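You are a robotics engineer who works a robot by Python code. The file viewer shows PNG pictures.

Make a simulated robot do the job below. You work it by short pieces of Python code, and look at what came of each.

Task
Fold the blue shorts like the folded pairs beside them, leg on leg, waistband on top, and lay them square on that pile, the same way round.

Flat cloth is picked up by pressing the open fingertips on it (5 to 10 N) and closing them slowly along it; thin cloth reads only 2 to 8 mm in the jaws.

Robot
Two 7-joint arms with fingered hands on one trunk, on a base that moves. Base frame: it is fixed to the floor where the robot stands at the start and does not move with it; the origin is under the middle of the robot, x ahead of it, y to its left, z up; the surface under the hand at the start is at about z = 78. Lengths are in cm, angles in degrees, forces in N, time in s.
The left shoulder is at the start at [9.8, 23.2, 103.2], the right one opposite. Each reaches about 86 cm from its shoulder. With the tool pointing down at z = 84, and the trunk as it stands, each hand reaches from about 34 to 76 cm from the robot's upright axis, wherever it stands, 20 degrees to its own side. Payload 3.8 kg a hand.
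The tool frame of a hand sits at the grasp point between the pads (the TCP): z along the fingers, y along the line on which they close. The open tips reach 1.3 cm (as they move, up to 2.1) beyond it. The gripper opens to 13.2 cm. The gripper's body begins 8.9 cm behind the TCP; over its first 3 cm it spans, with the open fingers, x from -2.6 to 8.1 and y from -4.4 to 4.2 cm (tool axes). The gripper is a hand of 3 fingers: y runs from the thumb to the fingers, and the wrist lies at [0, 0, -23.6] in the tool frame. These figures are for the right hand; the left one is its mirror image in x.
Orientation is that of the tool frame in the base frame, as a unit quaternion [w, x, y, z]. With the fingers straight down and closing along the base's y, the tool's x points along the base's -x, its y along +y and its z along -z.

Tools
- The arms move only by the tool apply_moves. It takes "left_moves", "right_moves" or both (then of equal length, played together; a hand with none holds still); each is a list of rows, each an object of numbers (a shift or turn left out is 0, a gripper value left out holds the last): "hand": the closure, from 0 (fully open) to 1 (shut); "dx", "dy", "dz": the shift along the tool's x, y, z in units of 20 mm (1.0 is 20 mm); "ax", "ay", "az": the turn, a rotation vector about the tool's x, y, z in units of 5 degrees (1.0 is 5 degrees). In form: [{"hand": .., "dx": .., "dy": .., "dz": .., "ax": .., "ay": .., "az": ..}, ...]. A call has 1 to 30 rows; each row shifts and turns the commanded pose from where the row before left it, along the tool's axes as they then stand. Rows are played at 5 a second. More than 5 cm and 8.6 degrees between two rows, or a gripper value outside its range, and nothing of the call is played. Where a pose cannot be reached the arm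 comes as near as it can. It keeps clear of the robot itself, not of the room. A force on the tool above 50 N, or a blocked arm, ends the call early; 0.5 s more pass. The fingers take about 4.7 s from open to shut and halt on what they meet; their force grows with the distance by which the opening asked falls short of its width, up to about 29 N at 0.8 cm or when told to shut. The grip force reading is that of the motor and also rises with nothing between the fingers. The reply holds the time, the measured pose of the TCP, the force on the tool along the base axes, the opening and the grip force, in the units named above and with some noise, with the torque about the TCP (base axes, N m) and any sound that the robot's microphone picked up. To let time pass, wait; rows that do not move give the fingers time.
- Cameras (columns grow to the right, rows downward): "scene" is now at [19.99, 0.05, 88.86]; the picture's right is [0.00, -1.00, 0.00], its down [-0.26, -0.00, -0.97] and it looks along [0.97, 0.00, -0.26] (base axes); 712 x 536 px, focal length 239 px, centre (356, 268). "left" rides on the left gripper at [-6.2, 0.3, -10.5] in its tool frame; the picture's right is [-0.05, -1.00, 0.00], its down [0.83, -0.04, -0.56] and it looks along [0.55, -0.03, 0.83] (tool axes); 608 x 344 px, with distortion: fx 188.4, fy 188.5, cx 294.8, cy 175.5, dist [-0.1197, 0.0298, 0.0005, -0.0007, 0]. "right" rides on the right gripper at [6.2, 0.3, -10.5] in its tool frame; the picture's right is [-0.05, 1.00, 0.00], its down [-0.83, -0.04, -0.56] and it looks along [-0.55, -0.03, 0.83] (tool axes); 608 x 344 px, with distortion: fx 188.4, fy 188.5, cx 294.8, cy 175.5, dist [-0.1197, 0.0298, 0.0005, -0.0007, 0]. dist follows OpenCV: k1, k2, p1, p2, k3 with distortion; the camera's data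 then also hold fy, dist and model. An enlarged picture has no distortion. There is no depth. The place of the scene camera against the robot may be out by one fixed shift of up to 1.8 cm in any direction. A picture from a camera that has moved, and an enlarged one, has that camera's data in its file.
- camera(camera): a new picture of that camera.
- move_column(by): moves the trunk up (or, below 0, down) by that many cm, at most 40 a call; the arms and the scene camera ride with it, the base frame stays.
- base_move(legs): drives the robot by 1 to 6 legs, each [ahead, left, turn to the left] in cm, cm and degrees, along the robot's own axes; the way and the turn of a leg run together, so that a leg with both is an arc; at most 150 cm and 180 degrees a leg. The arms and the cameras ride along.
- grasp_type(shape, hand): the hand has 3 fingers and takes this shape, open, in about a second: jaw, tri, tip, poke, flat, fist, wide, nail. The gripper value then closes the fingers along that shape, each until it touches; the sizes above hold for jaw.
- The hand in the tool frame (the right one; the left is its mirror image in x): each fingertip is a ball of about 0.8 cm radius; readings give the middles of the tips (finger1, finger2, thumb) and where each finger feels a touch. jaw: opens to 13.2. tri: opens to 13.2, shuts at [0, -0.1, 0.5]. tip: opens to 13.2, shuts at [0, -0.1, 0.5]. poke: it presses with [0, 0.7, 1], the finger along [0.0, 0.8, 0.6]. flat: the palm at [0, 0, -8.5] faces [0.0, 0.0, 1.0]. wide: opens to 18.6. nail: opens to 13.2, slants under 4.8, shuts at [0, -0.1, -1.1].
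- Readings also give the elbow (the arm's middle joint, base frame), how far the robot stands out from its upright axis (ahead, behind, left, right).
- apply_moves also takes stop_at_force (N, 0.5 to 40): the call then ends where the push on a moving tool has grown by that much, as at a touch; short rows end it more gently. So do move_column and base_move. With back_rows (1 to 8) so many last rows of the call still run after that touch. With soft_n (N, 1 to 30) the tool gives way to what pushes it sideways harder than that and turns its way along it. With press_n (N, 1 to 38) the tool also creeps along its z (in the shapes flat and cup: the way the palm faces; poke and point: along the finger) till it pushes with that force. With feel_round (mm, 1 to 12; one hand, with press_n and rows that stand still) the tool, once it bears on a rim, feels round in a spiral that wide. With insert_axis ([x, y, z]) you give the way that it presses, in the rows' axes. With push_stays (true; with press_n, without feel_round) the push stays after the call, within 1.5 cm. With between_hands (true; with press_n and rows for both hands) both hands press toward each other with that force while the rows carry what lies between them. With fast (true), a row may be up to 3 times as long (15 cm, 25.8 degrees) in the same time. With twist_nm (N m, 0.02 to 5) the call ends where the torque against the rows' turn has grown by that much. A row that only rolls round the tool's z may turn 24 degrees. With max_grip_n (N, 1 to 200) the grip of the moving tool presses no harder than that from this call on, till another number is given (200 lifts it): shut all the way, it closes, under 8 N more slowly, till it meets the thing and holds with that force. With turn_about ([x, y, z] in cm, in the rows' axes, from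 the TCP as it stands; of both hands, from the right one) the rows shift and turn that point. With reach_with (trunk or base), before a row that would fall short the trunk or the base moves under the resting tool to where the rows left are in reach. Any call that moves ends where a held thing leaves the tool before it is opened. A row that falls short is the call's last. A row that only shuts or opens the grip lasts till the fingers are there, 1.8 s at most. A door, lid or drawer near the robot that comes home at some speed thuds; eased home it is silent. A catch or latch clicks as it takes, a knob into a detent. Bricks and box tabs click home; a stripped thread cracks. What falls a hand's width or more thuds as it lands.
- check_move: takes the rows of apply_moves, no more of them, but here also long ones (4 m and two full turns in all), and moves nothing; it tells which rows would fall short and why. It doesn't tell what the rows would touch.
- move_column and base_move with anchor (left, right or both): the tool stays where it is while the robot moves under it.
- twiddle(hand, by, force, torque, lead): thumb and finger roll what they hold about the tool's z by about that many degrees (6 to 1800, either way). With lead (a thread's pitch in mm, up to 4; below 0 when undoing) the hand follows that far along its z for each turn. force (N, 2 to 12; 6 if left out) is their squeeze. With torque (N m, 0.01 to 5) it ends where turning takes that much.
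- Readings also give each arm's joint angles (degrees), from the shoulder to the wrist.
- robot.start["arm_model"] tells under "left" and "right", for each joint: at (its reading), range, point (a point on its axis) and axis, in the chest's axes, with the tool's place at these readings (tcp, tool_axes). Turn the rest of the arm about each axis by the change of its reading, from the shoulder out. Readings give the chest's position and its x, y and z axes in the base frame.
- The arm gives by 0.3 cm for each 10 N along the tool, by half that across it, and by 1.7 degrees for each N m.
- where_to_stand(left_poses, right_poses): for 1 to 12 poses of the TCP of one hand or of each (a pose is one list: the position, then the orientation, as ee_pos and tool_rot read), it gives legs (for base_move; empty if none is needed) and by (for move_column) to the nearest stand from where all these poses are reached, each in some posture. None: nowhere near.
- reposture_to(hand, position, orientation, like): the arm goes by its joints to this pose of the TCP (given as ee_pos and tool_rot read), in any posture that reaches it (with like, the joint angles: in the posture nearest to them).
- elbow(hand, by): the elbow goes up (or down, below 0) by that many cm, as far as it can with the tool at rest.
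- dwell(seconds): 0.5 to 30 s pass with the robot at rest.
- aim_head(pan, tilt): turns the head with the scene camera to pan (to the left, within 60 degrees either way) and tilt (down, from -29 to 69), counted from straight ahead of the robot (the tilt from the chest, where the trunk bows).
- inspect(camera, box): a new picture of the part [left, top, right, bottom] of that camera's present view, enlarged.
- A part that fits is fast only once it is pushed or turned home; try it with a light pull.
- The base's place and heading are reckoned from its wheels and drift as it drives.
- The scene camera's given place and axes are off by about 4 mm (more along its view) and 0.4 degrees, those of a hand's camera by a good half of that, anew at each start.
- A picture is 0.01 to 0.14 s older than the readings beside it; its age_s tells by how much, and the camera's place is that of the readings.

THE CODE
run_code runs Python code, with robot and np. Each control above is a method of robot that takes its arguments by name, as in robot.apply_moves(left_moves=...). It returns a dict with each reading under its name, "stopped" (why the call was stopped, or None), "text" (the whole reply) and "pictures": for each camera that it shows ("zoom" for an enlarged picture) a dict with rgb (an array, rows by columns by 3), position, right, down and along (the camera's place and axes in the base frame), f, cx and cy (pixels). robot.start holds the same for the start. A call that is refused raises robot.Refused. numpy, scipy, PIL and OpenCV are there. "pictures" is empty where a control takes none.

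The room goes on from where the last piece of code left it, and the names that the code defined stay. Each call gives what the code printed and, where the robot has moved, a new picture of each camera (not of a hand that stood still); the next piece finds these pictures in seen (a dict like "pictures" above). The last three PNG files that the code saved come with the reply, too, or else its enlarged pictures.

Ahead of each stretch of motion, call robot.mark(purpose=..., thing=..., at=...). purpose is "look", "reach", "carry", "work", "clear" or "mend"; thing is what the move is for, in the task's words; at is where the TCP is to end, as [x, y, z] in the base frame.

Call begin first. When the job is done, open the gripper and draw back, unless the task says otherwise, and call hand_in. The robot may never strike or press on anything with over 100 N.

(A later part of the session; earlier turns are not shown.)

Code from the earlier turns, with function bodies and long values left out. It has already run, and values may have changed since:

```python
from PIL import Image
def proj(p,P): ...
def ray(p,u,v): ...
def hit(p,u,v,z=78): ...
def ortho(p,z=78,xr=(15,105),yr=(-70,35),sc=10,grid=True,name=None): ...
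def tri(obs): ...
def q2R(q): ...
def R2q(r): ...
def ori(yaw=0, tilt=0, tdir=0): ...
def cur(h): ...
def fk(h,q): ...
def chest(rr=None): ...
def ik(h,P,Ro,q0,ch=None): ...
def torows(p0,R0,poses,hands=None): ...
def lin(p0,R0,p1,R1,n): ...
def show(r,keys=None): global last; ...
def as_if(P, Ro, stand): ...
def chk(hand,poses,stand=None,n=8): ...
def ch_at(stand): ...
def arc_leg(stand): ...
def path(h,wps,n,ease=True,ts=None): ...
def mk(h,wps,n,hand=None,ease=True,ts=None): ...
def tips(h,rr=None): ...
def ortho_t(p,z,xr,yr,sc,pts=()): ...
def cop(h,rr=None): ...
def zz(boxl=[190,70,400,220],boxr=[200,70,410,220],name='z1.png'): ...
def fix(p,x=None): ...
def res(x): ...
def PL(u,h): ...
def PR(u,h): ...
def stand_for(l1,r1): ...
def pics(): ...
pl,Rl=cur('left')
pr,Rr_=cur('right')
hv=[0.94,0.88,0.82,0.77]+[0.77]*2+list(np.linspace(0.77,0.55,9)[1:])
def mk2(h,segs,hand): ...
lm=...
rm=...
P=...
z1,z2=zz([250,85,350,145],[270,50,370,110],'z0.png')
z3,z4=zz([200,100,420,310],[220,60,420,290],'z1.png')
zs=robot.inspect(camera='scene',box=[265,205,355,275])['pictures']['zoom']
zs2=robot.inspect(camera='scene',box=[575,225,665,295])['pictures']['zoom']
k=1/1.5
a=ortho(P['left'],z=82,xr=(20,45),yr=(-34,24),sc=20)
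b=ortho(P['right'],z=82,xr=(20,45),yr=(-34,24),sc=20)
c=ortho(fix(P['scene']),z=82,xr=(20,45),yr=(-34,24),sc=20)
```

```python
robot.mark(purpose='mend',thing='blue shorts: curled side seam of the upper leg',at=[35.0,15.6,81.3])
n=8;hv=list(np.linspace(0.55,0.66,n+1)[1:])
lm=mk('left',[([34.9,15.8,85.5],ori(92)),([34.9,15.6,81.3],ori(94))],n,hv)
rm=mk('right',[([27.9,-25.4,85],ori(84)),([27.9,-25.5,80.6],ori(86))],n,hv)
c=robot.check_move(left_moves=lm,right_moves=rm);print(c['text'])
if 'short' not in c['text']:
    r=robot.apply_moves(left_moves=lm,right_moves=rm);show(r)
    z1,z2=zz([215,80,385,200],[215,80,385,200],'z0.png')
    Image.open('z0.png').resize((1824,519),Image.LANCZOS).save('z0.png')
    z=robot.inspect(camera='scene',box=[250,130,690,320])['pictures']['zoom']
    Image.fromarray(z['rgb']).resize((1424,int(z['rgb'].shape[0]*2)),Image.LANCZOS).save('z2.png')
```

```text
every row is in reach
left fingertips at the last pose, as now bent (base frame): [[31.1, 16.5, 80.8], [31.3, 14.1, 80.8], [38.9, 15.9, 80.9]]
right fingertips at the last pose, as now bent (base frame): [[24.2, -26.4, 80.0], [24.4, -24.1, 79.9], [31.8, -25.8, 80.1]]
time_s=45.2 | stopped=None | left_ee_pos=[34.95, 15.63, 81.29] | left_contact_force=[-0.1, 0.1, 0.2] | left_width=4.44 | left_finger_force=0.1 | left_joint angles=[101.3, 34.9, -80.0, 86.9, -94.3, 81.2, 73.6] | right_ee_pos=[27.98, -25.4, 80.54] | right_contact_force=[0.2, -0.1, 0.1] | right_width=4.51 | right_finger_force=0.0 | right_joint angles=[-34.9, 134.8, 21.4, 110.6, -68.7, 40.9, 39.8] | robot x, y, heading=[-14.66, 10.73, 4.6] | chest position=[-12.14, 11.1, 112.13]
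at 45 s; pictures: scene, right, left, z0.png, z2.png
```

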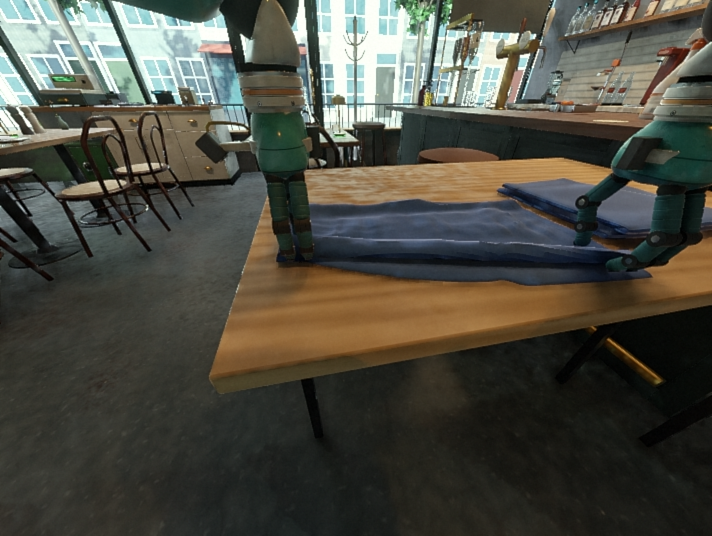

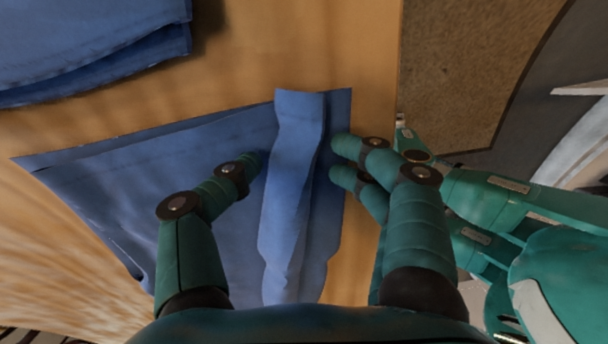

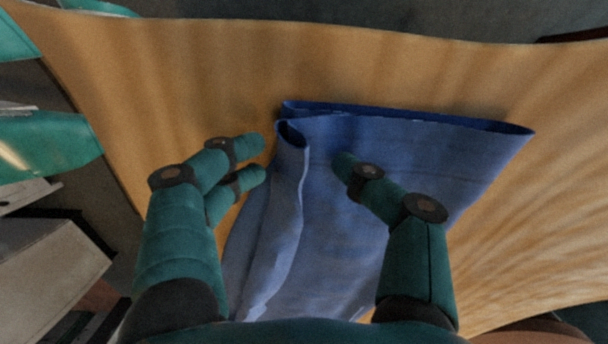

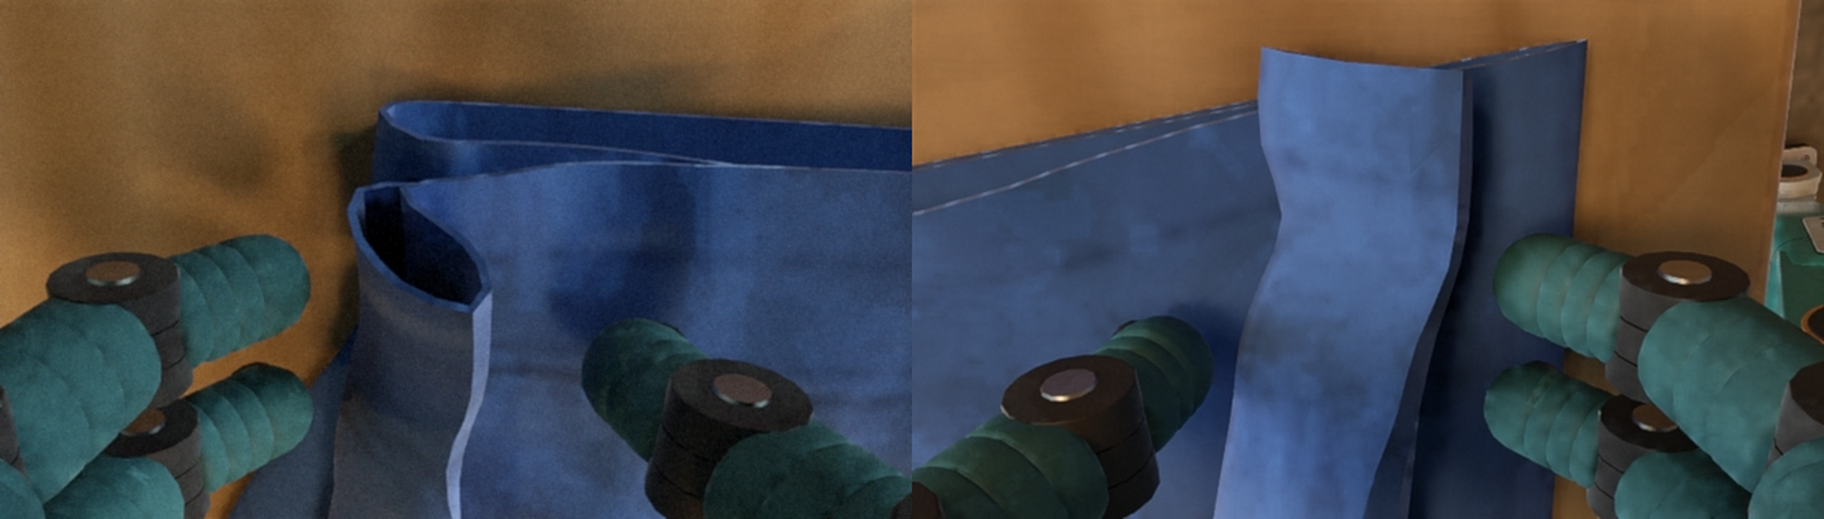

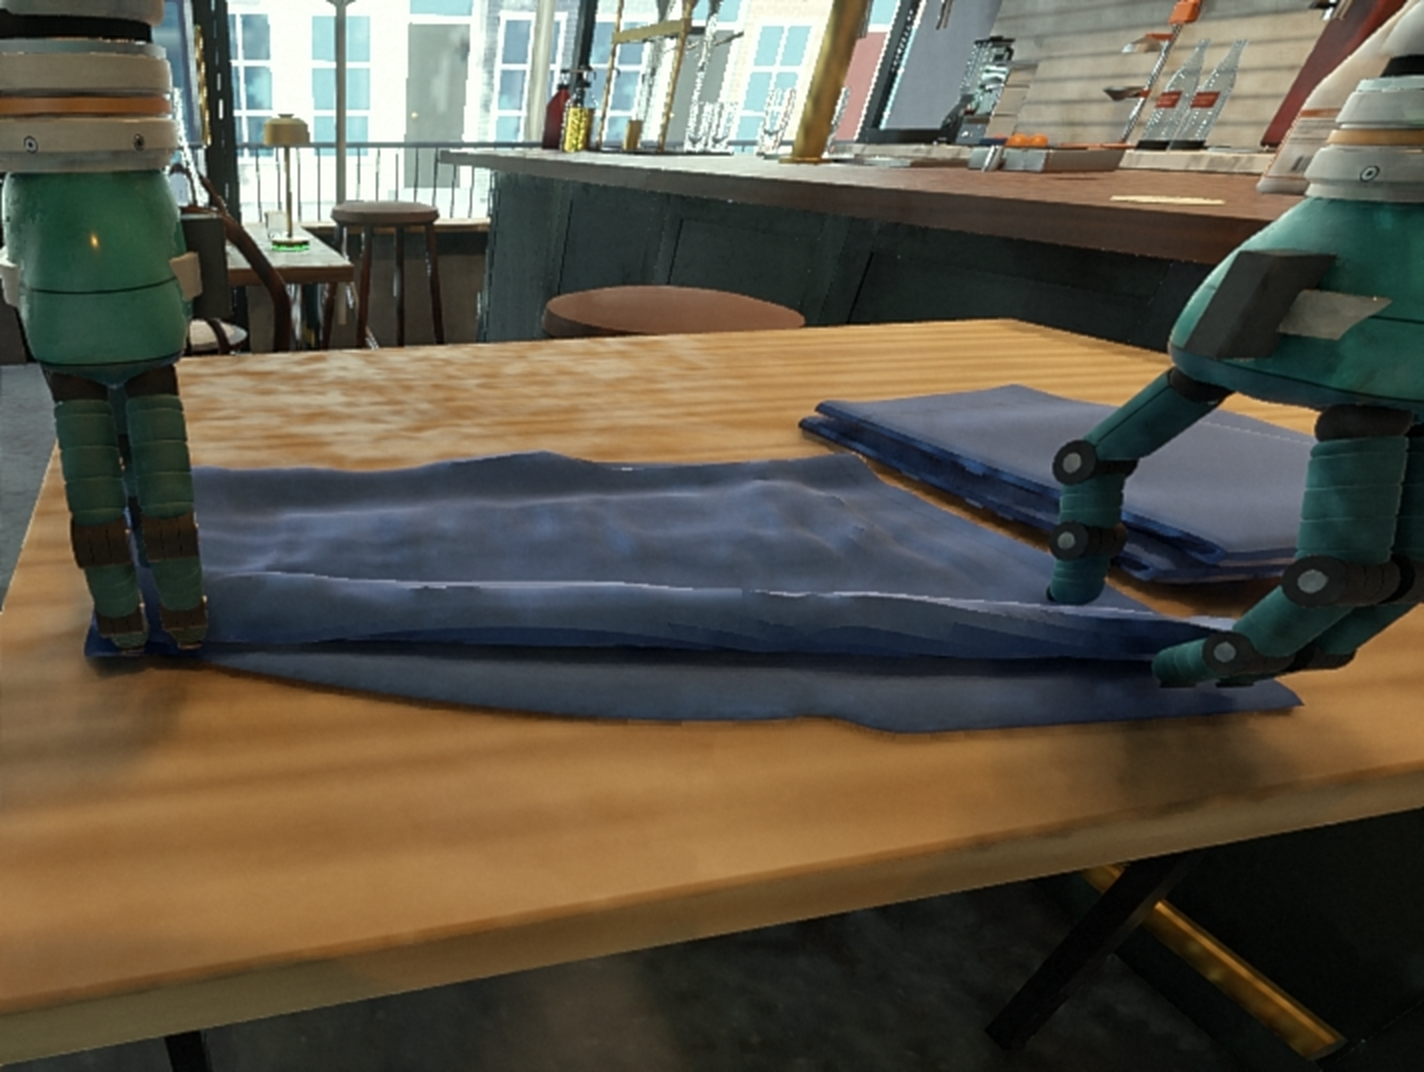

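```python
pl,Rl=cur('left');pr,Rr_=cur('right')
hv=list(np.linspace(0.66,1,9)[1:])+[1]*2
lm=mk2('left',[(pl+[0,0,-0.1],Rl,8),(pl+[0,0,-0.1],Rl,2)],hv)
rm=mk2('right',[(pr+[0,0,-0.3],Rr_,2),(pr+[0,0,-0.3],Rr_,4),(pr+[0,0,0.2],Rr_,4)],hv)
r=robot.apply_moves(left_moves=lm,right_moves=rm);show(r)
z1,z2=zz([215,80,385,200],[215,80,385,200],'z0.png')
Image.open('z0.png').resize((1824,519),Image.LANCZOS).save('z0.png')
z=robot.inspect(camera='scene',box=[250,130,690,320])['pictures']['zoom']
Image.fromarray(z['rgb']).resize((1424,int(z['rgb'].shape[0]*2)),Image.LANCZOS).save('z2.png')
```

```text
time_s=48.4 | stopped=None | left_ee_pos=[34.95, 15.63, 81.22] | left_contact_force=[-0.2, 0.1, 0.3] | left_width=0.94 | left_finger_force=28.9 | left_joint angles=[101.2, 34.8, -80.0, 86.9, -94.4, 81.1, 73.6] | right_ee_pos=[28.0, -25.47, 80.75] | right_contact_force=[0.3, 0.2, -0.3] | right_width=0.56 | right_finger_force=29.7 | right_joint angles=[-34.4, 134.5, 21.2, 110.7, -68.7, 41.3, 39.7] | robot x, y, heading=[-14.66, 10.72, 4.6] | chest position=[-12.14, 11.1, 112.13]
at 49 s; pictures: scene, right, left, z0.png, z2.png
```

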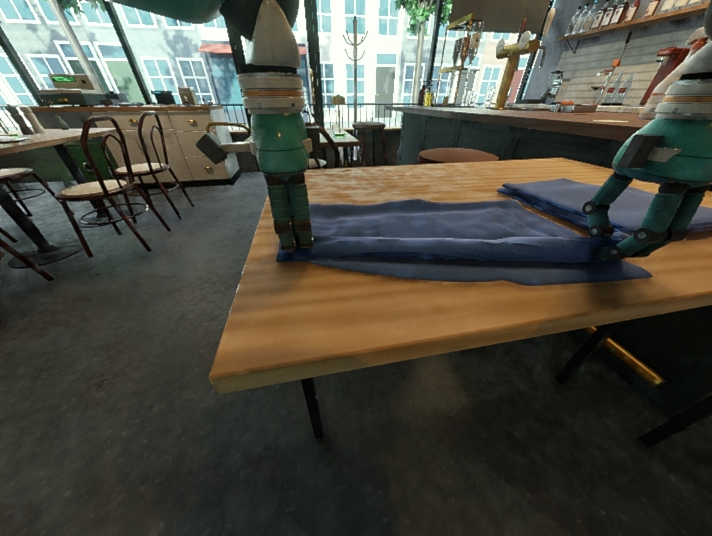

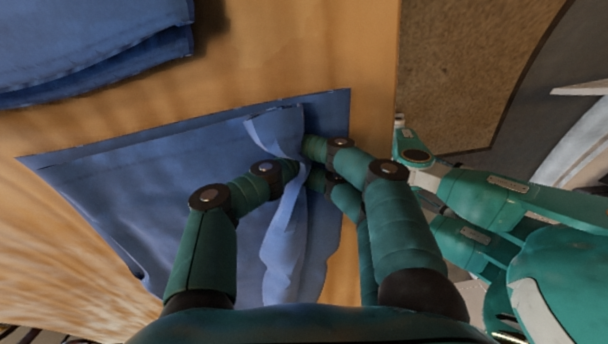

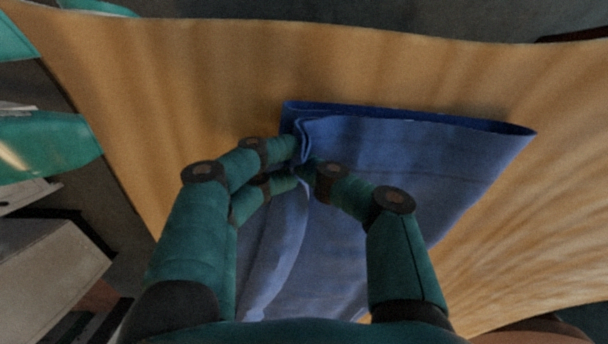

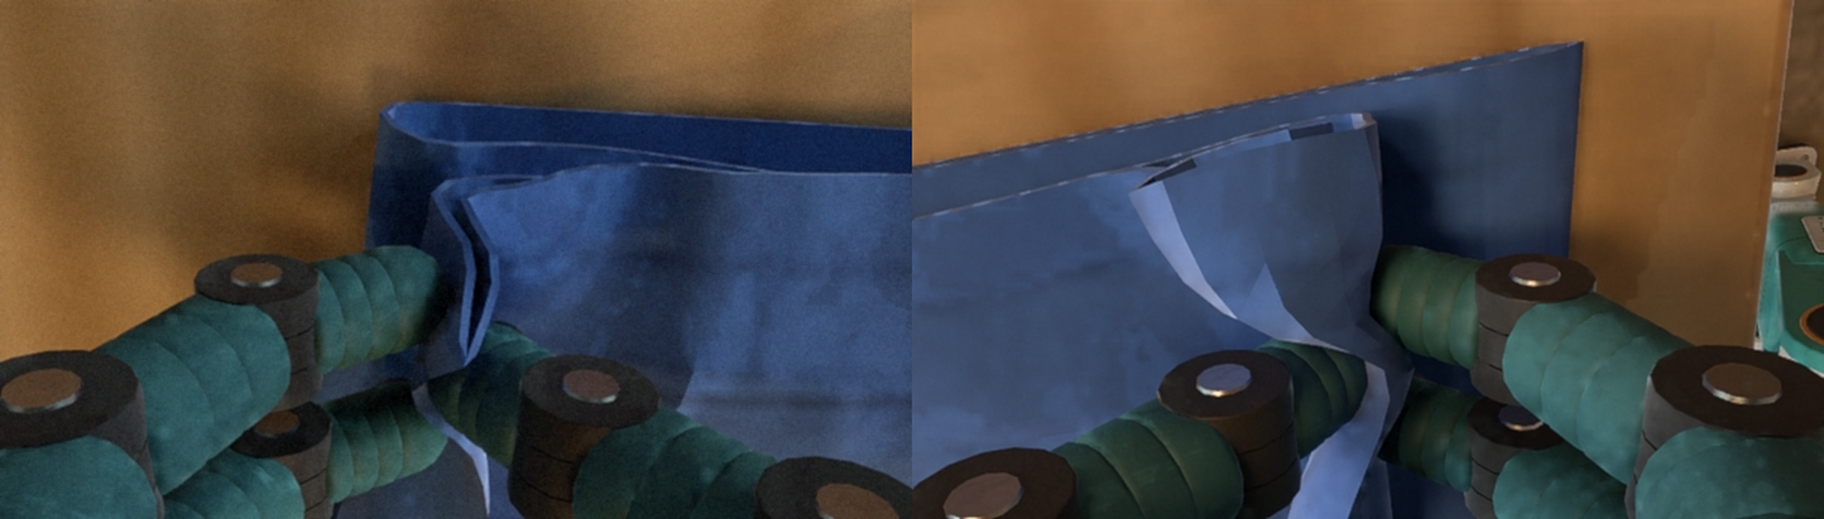

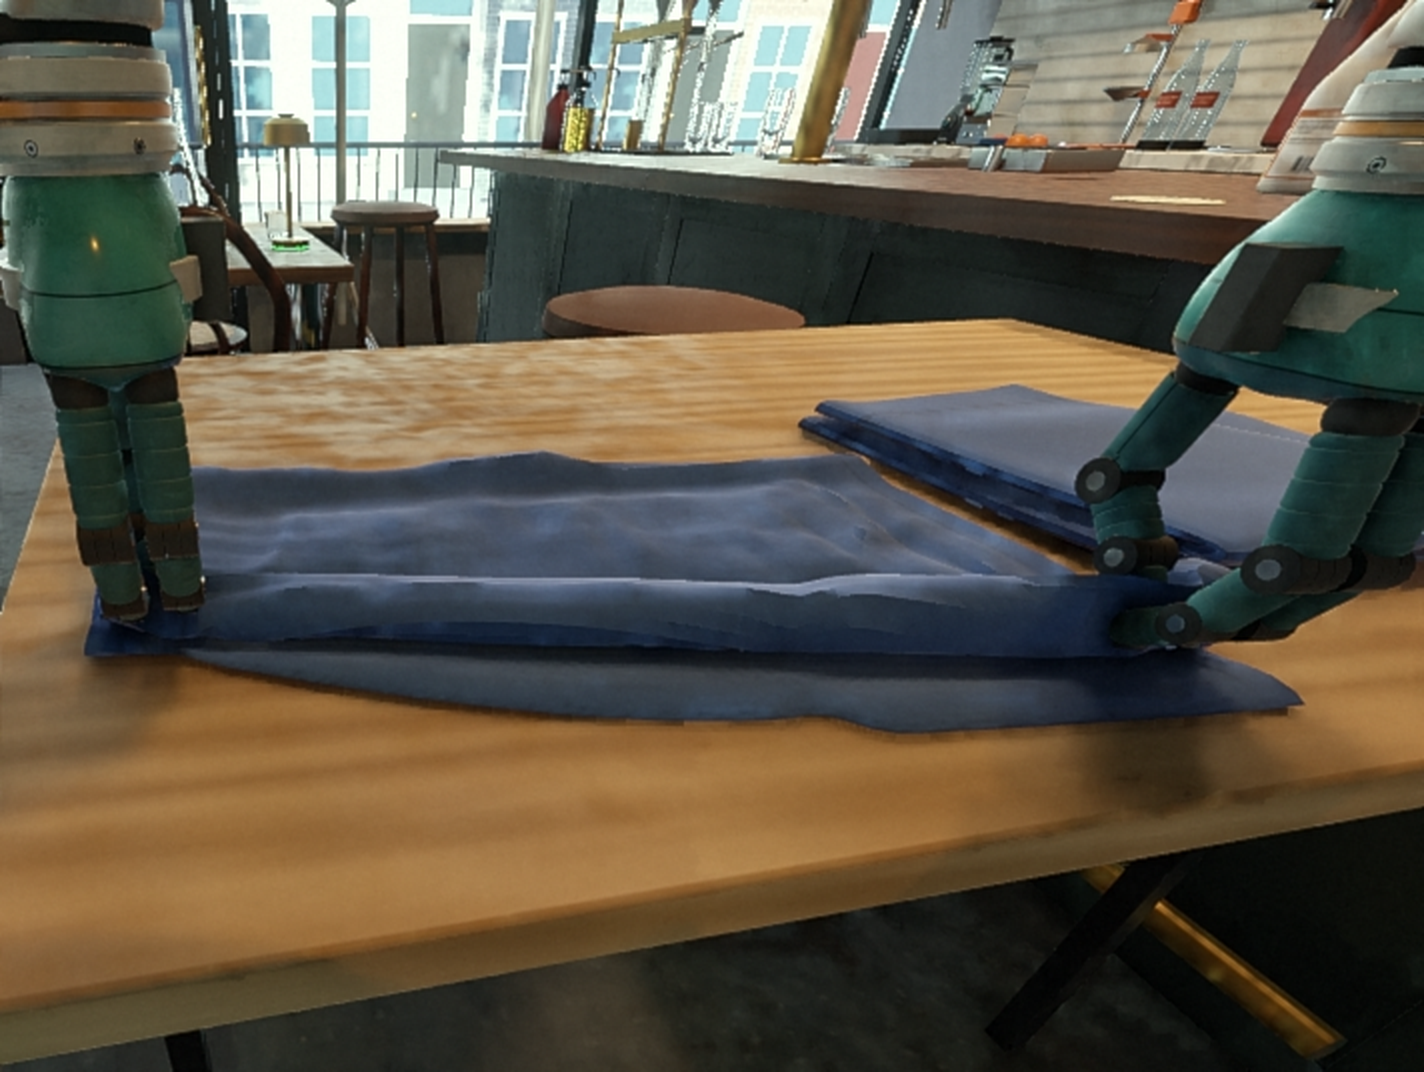

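```python
pl,Rl=cur('left');pr,Rr_=cur('right')
lm=mk('left',[(pl+[2.3,0.6,0.1],Rl)],5,1)
rm=mk('right',[(pr+[1.0,-0.1,0.2],Rr_)],5,1)
Pb=pics()
r=robot.apply_moves(left_moves=lm,right_moves=rm);show(r)
P=pics()
def side(name='z2.png',box=[250,130,690,320]):
    z=robot.inspect(camera='scene',box=box)['pictures']['zoom']
    Image.fromarray(z['rgb']).resize((1424,int(z['rgb'].shape[0]*2)),Image.LANCZOS).save(name);return z
side()
a=np.hstack([ortho(Pb['left'],z=79.9,xr=(28,60),yr=(5,25),sc=20),ortho(P['left'],z=79.9,xr=(28,60),yr=(5,25),sc=20),ortho(Pb['right'],z=79,xr=(22,54),yr=(-34,-14),sc=20),ortho(P['right'],z=79,xr=(22,54),yr=(-34,-14),sc=20)])
Image.fromarray(a).save('z0.png')
```

```text
time_s=49.8 | stopped=None | left_ee_pos=[37.2, 16.15, 81.34] | left_contact_force=[-0.8, -1.5, 0.2] | left_width=0.91 | left_finger_force=29.6 | left_joint angles=[101.5, 33.8, -79.6, 81.1, -93.5, 81.3, 68.8] | right_ee_pos=[28.99, -25.59, 80.92] | right_contact_force=[0.1, 1.1, 0.1] | right_width=0.56 | right_finger_force=29.3 | right_joint angles=[-35.8, 135.4, 22.7, 108.3, -66.6, 41.8, 37.6] | robot x, y, heading=[-14.66, 10.72, 4.6] | chest position=[-12.15, 11.1, 112.13]
at 50 s; pictures: scene, right, left, z2.png, z0.png
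```

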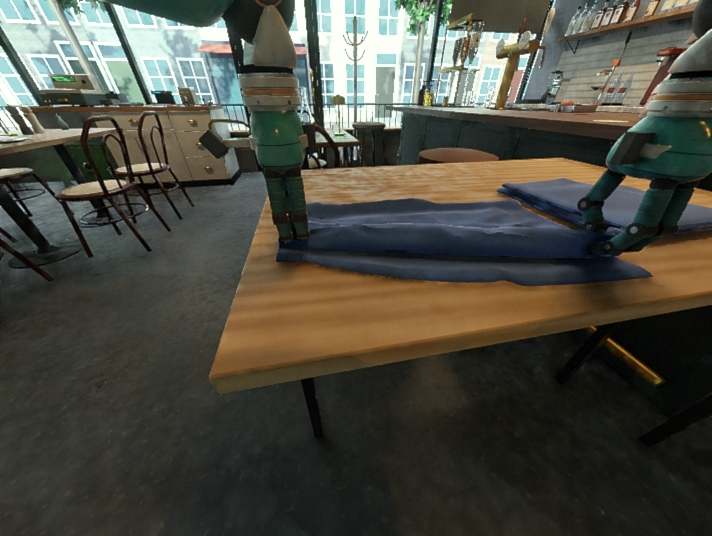

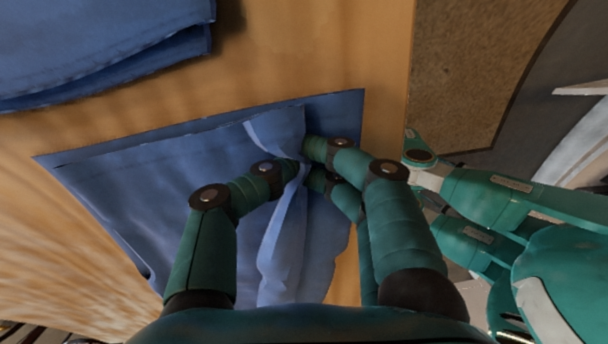

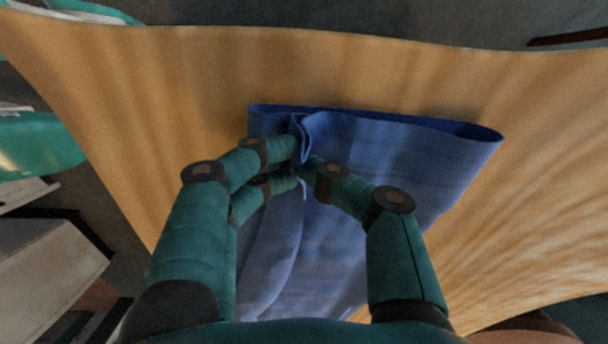

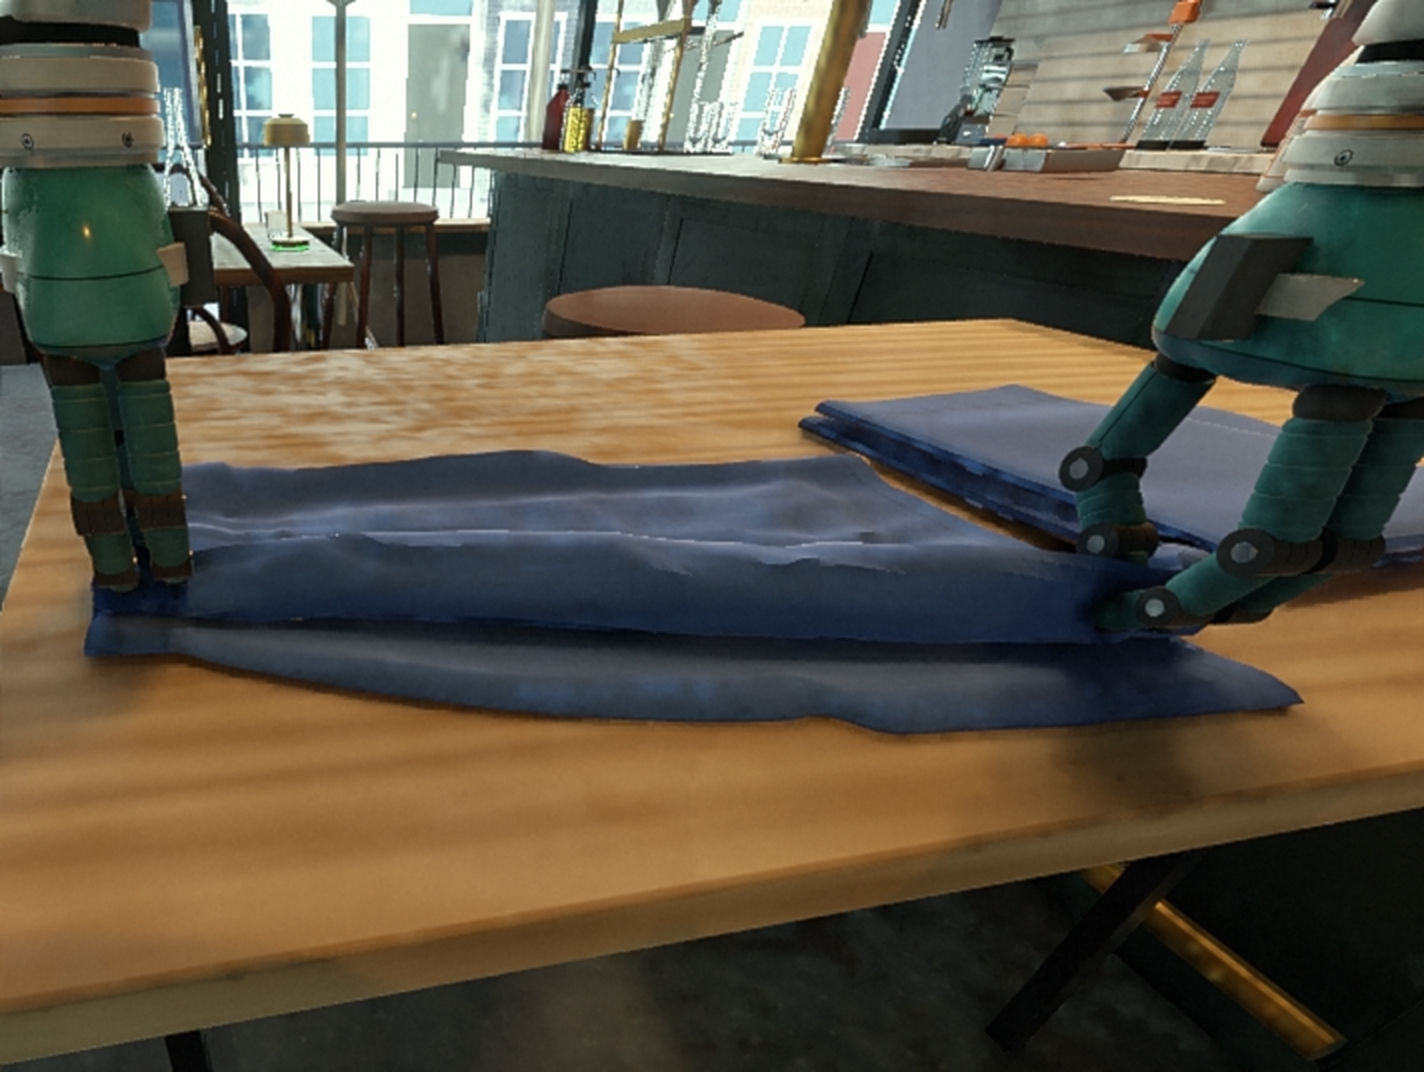

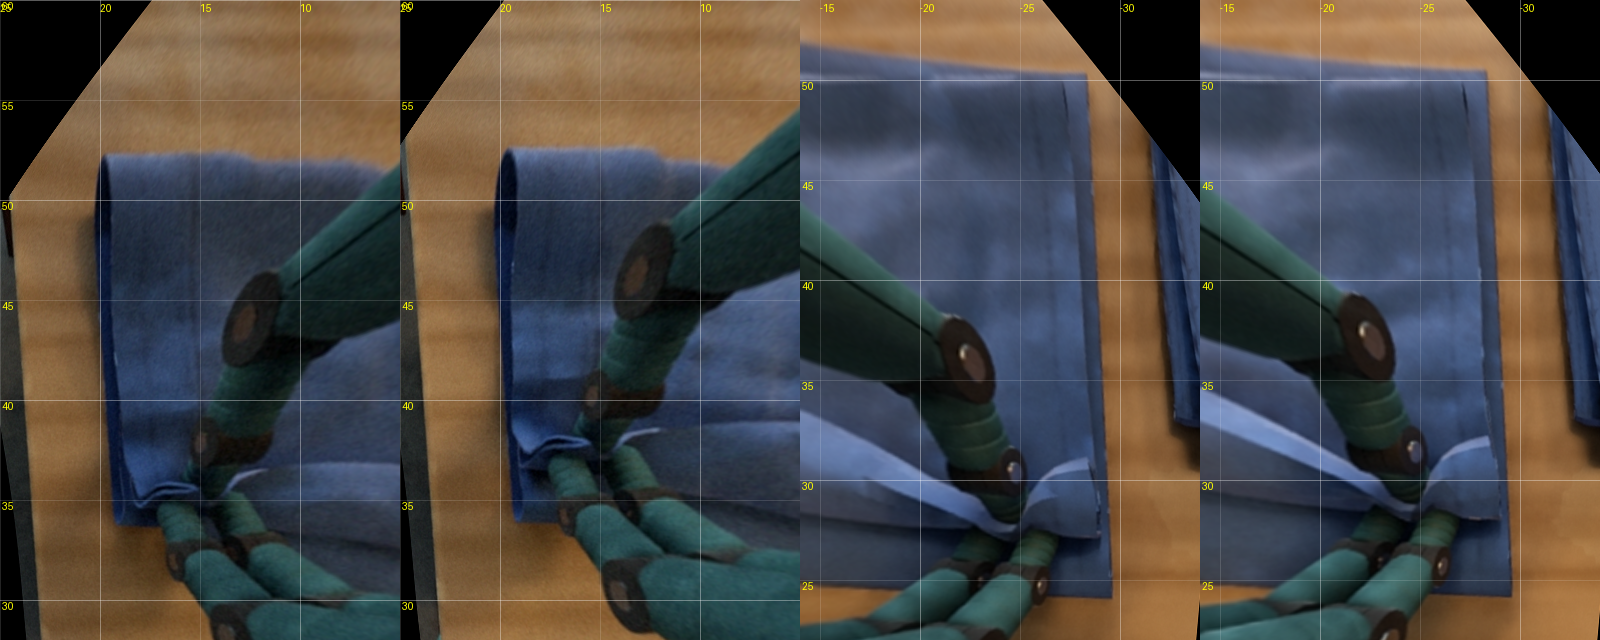

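```python
FL_=np.array([53.2,17.1,79.3]);FR_=np.array([55.1,-23.8,79.3])
ts=[0,0.25,0.6,1]
lm=mk('left',[(PL(-13.5,5.6),ori(94,16,4)),(PL(-9.0,10.6),ori(94,36,4)),(PL(-4.5,15.2),ori(94,55,4))],13,1,ts=ts)
rm=mk('right',[(PR(-21,7.5),ori(88,14,4)),(PR(-12,16.6),ori(90,34,4)),(PR(-1.8,25.3),ori(92,55,4))],13,1,ts=ts)
print([np.linalg.norm(a-b).round(1) for a,b in ((cur('left')[0],cur('right')[0]),(PL(-13.5,5.6),PR(-21,7.5)),(PL(-9,10.6),PR(-12,16.6)),(PL(-4.5,15.2),PR(-1.8,25.3)))])
c=robot.check_move(left_moves=lm,right_moves=rm);print(c['text'])
if 'short' not in c['text']:
    r=robot.apply_moves(left_moves=lm,right_moves=rm);show(r);print(r['right_elbow'])
    P=pics();side(box=[230,20,650,300])
    a=ortho(P['left'],z=79.4,xr=(18,65),yr=(-36,28),sc=14);b=ortho(P['right'],z=79.0,xr=(18,65),yr=(-36,28),sc=14)
    Image.fromarray(np.vstack([a,b])).save('z0.png')
```

```text
[np.float64(42.5), np.float64(41.8), np.float64(41.5), np.float64(42.2)]
every row is in reach
left fingertips at the last pose, as now bent (base frame): [[48.4, 18.0, 93.6], [48.6, 15.6, 93.8], [49.0, 16.9, 94.9]]
right fingertips at the last pose, as now bent (base frame): [[53.2, -25.1, 103.7], [53.0, -22.7, 103.8], [53.6, -23.9, 105.0]]
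time_s=53.1 | stopped=None | left_ee_pos=[48.7, 16.86, 94.54] | left_contact_force=[-0.5, -0.2, -0.5] | left_width=0.88 | left_finger_force=28.6 | left_joint angles=[111.0, 40.0, -88.7, 102.0, -144.5, 77.5, 99.0] | right_ee_pos=[53.18, -23.78, 104.6] | right_contact_force=[0.4, 1.1, -1.0] | right_width=0.53 | right_finger_force=28.7 | right_joint angles=[-19.9, 133.2, 27.1, 98.5, -110.8, 21.1, 67.1] | robot x, y, heading=[-14.66, 10.73, 4.6] | chest position=[-12.13, 11.1, 112.14]
[7.61, -34.8, 128.9]
at 53 s; pictures: scene, right, left, z2.png, z0.png
```

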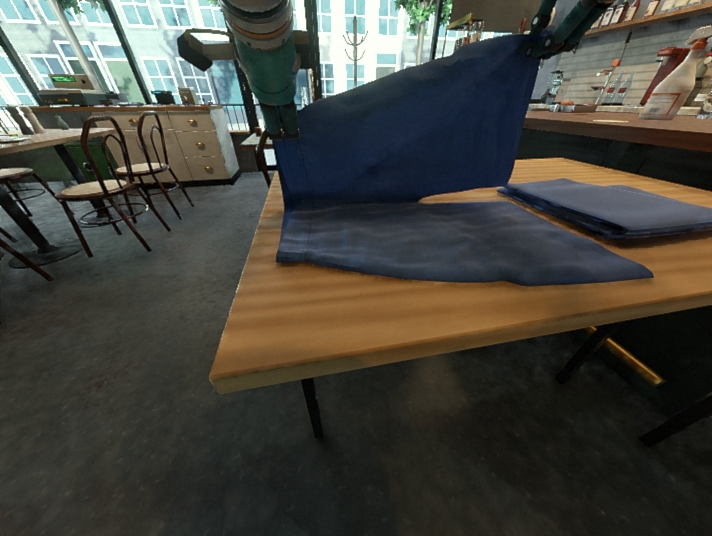

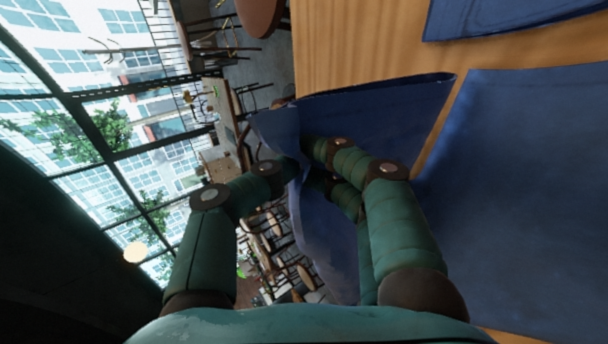

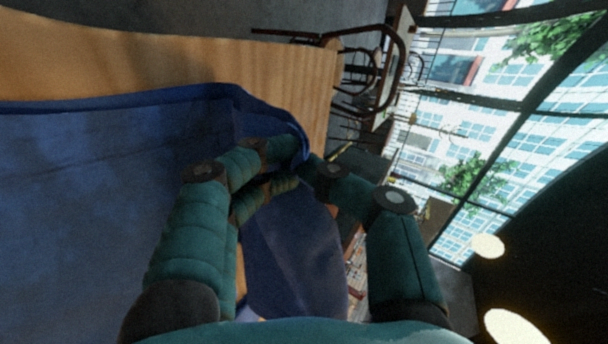

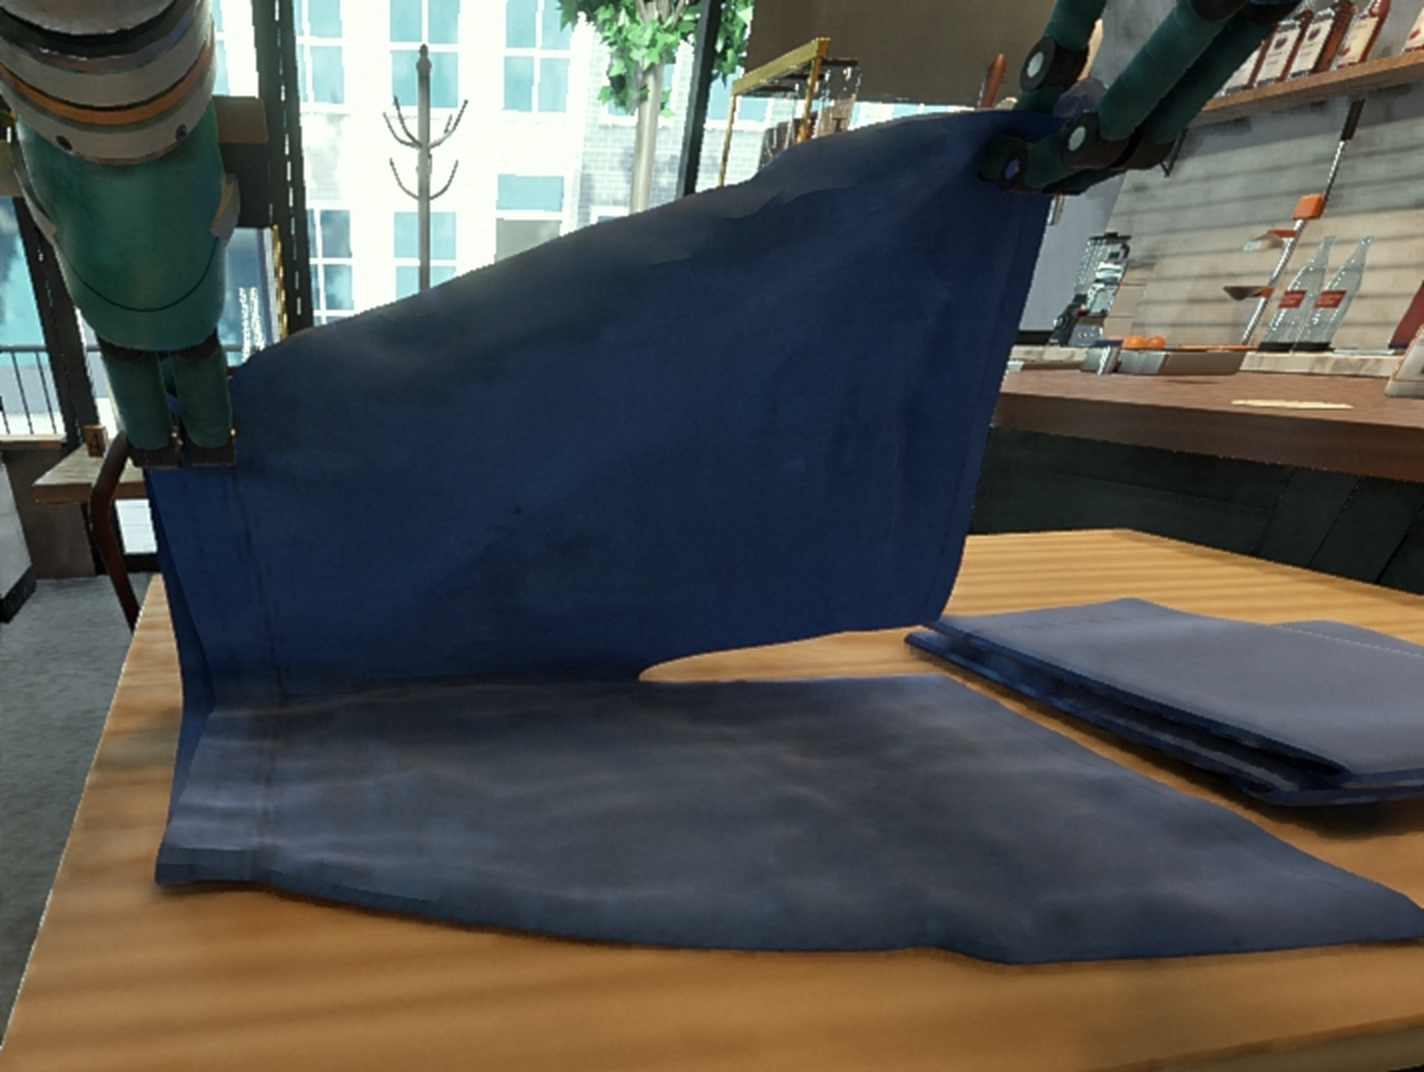

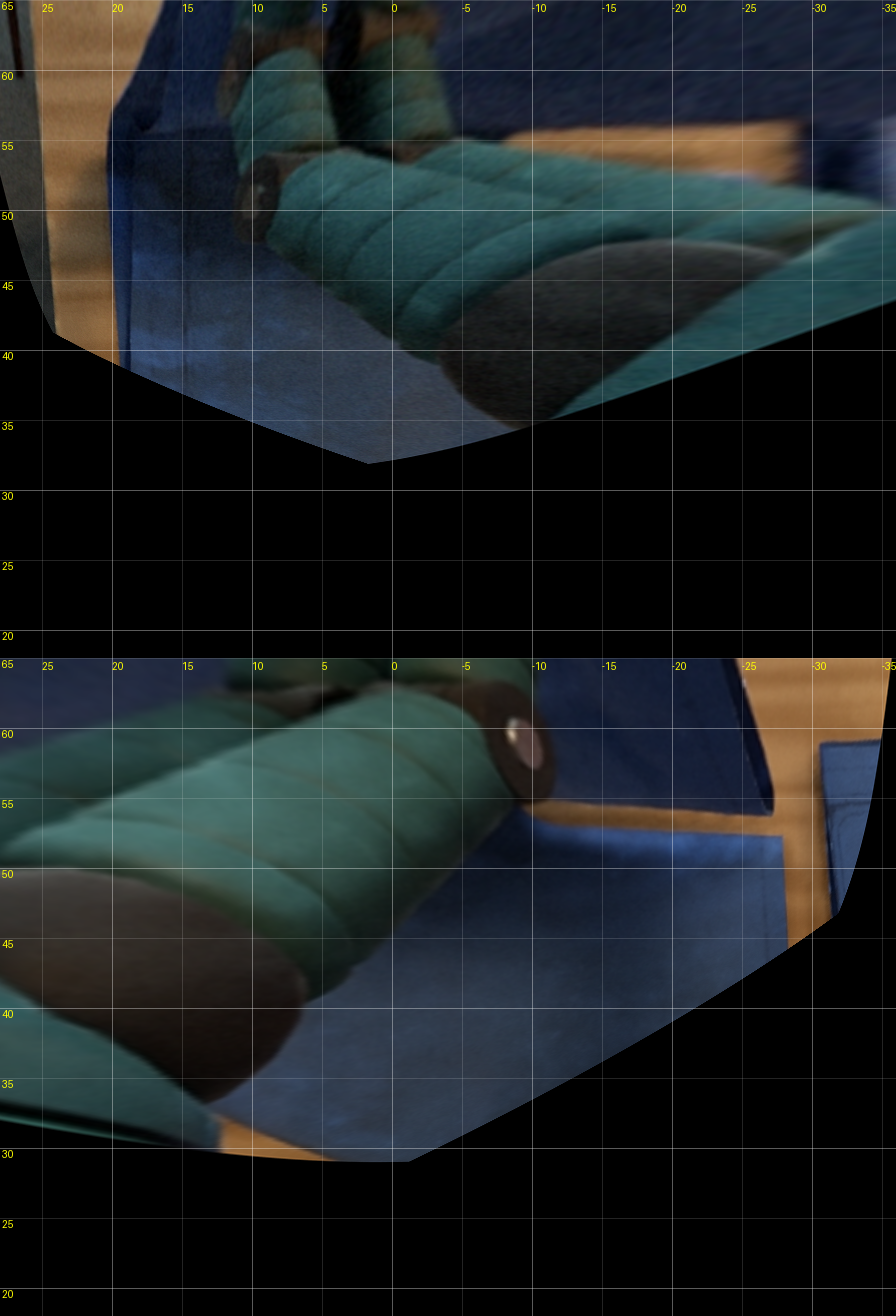

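```python
zs=robot.inspect(camera='scene',box=[470,150,560,215])['pictures']['zoom']
z1,z2=zz([200,70,350,170],[400,50,500,110],'z0.png')
Image.open('z0.png').resize((1824,519),Image.LANCZOS).save('z0.png')
Image.fromarray(zs['rgb']).save('z1.png')
X,e=tri([(fix(P['scene']),507,184),(P['right'],457,76)]);print(X,e,np.linalg.norm(X-cur('right')[0]))
print('lower inner',tri([(fix(P['scene']),508,201),(P['right'],469,69.5)]))
print('crotch',tri([(fix(P['scene']),419,201),(P['left'],262,318)]))
```

```text
[ 52.43 -27.17  82.34] [0.15, 0.15] 22.529141128769194
lower inner (array([ 52.01, -27.96,  78.96]), [0.33, 0.33])
crotch (array([45.97, -5.8 , 87.45]), [5.45, 5.45])
at 55 s; pictures: z0.png, z1.png
```

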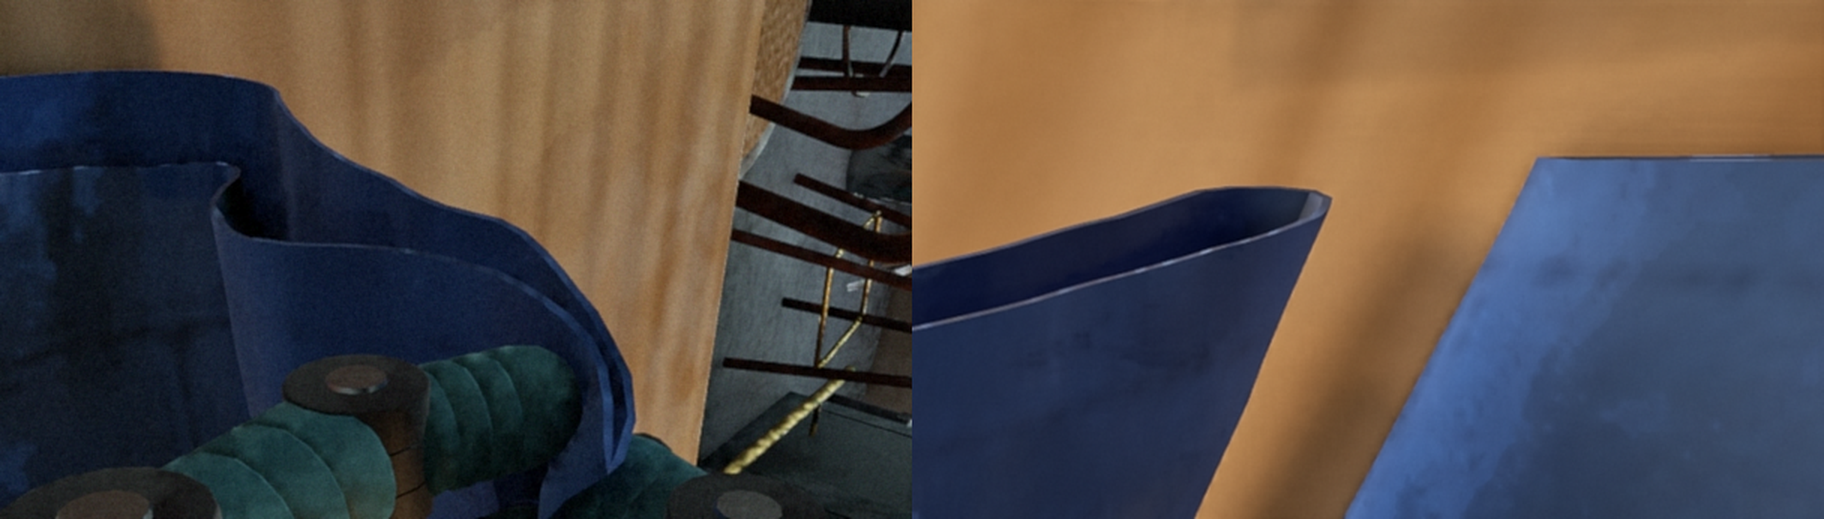

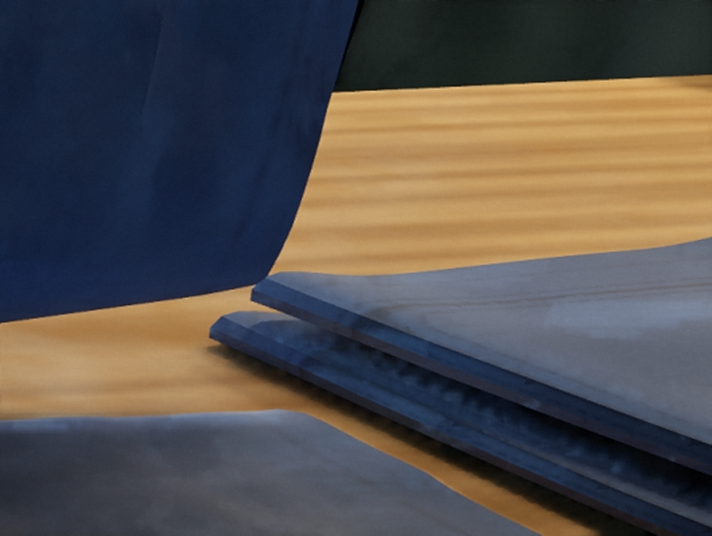

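```python
robot.mark(purpose='work',thing='blue shorts: lay leg on leg',at=[30.3,-25.8,82.2])
Lw=[(-4.8,14.6),(-6.3,13.2),(-8.2,11.4),(-10.0,9.6),(-13.3,6.2),(-16.2,3.0)]
Rw=[(-2.2,23.0),(-4.6,21.6),(-8.0,18.1),(-11.3,14.5),(-18.3,8.0),(-24.7,3.0)]
ts=[0,0.09,0.2,0.35,0.5,0.76,1]
for tR in (55,50,46,42):
    tt=np.interp(ts[1:],[0,0.5,1],[55,55,tR])
    lm=mk('left',[(PL(u,h)+[0,-0.1,0],ori(94,55,4)) for u,h in Lw],17,1,ts=ts)
    rm=mk('right',[(PR(u,h)+[0,-0.35,0],ori(91,t,4)) for (u,h),t in zip(Rw,tt)],17,1,ts=ts)
    c=robot.check_move(left_moves=lm,right_moves=rm);print(tR,c['text'])
    if 'short' not in c['text']: break
print([np.linalg.norm(PL(*a)-PR(*b)+[0,0.25,0]).round(1) for a,b in zip(Lw,Rw)])
if 'short' not in c['text']:
    r=robot.apply_moves(left_moves=lm,right_moves=rm);show(r);print(r['right_elbow'])
    P=pics();side()
    z1,z2=zz([230,75,400,175],[170,75,410,205],'z0.png')
    Image.open('z0.png').resize((1824,519),Image.LANCZOS).save('z0.png')
```

```text
55 right hand would fall short: row 11, 12, 13, 14, 15 (row 11: joint 5 at its end (1 is at the shoulder); short by 2.8 cm and 0.0 degrees; another posture of the arm reaches the last pose; with reach_with the robot looks for a place from which the rows are in reach)
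left fingertips at the last pose, as now bent (base frame): [[36.8, 17.1, 81.4], [36.9, 14.7, 81.6], [37.4, 15.9, 82.8]]
right fingertips at the last pose, as now bent (base frame): [[30.5, -27.0, 81.4], [30.4, -24.6, 81.5], [30.9, -25.9, 82.6]]
50 right hand would fall short: row 11, 12 (row 11: joint 5 at its end (1 is at the shoulder); short by 1.0 cm and 0.0 degrees; another posture of the arm reaches the last pose; with reach_with the robot looks for a place from which the rows are in reach)
left fingertips at the last pose, as now bent (base frame): [[36.8, 17.1, 81.4], [36.9, 14.7, 81.6], [37.4, 15.9, 82.8]]
right fingertips at the last pose, as now bent (base frame): [[30.4, -27.0, 81.4], [30.3, -24.6, 81.5], [30.9, -25.9, 82.6]]
46 right hand would fall short: row 12 (row 12: joint 5 at its end (1 is at the shoulder); short by 0.9 cm and 0.0 degrees; another posture of the arm reaches the last pose; with reach_with the robot looks for a place from which the rows are in reach)
left fingertips at the last pose, as now bent (base frame): [[36.8, 17.1, 81.4], [36.9, 14.7, 81.6], [37.4, 15.9, 82.8]]
right fingertips at the last pose, as now bent (base frame): [[30.3, -27.0, 81.4], [30.3, -24.6, 81.5], [31.0, -25.8, 82.6]]
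42 every row is in reach
left fingertips at the last pose, as now bent (base frame): [[36.8, 17.1, 81.4], [36.9, 14.7, 81.6], [37.4, 15.9, 82.8]]
right fingertips at the last pose, as now bent (base frame): [[30.3, -27.0, 81.4], [30.2, -24.6, 81.5], [31.0, -25.8, 82.5]]
[np.float64(42.1), np.float64(42.0), np.float64(41.7), np.float64(41.5), np.float64(41.6), np.float64(42.2)]
time_s=59.9 | stopped=None | left_ee_pos=[37.03, 15.93, 82.25] | left_contact_force=[-0.4, -0.4, -0.5] | left_width=0.88 | left_finger_force=28.6 | left_joint angles=[98.9, 33.0, -98.3, 115.8, -161.4, 92.3, 117.0] | right_ee_pos=[30.55, -25.84, 82.32] | right_contact_force=[0.5, 1.1, -0.2] | right_width=0.49 | right_finger_force=29.0 | right_joint angles=[-28.4, 106.3, 12.2, 132.8, -163.3, 36.4, 95.6] | robot x, y, heading=[-14.66, 10.73, 4.6] | chest position=[-12.14, 11.1, 112.14]
[-1.31, -43.59, 118.79]
at 60 s; pictures: scene, right, left, z2.png, z0.png
```

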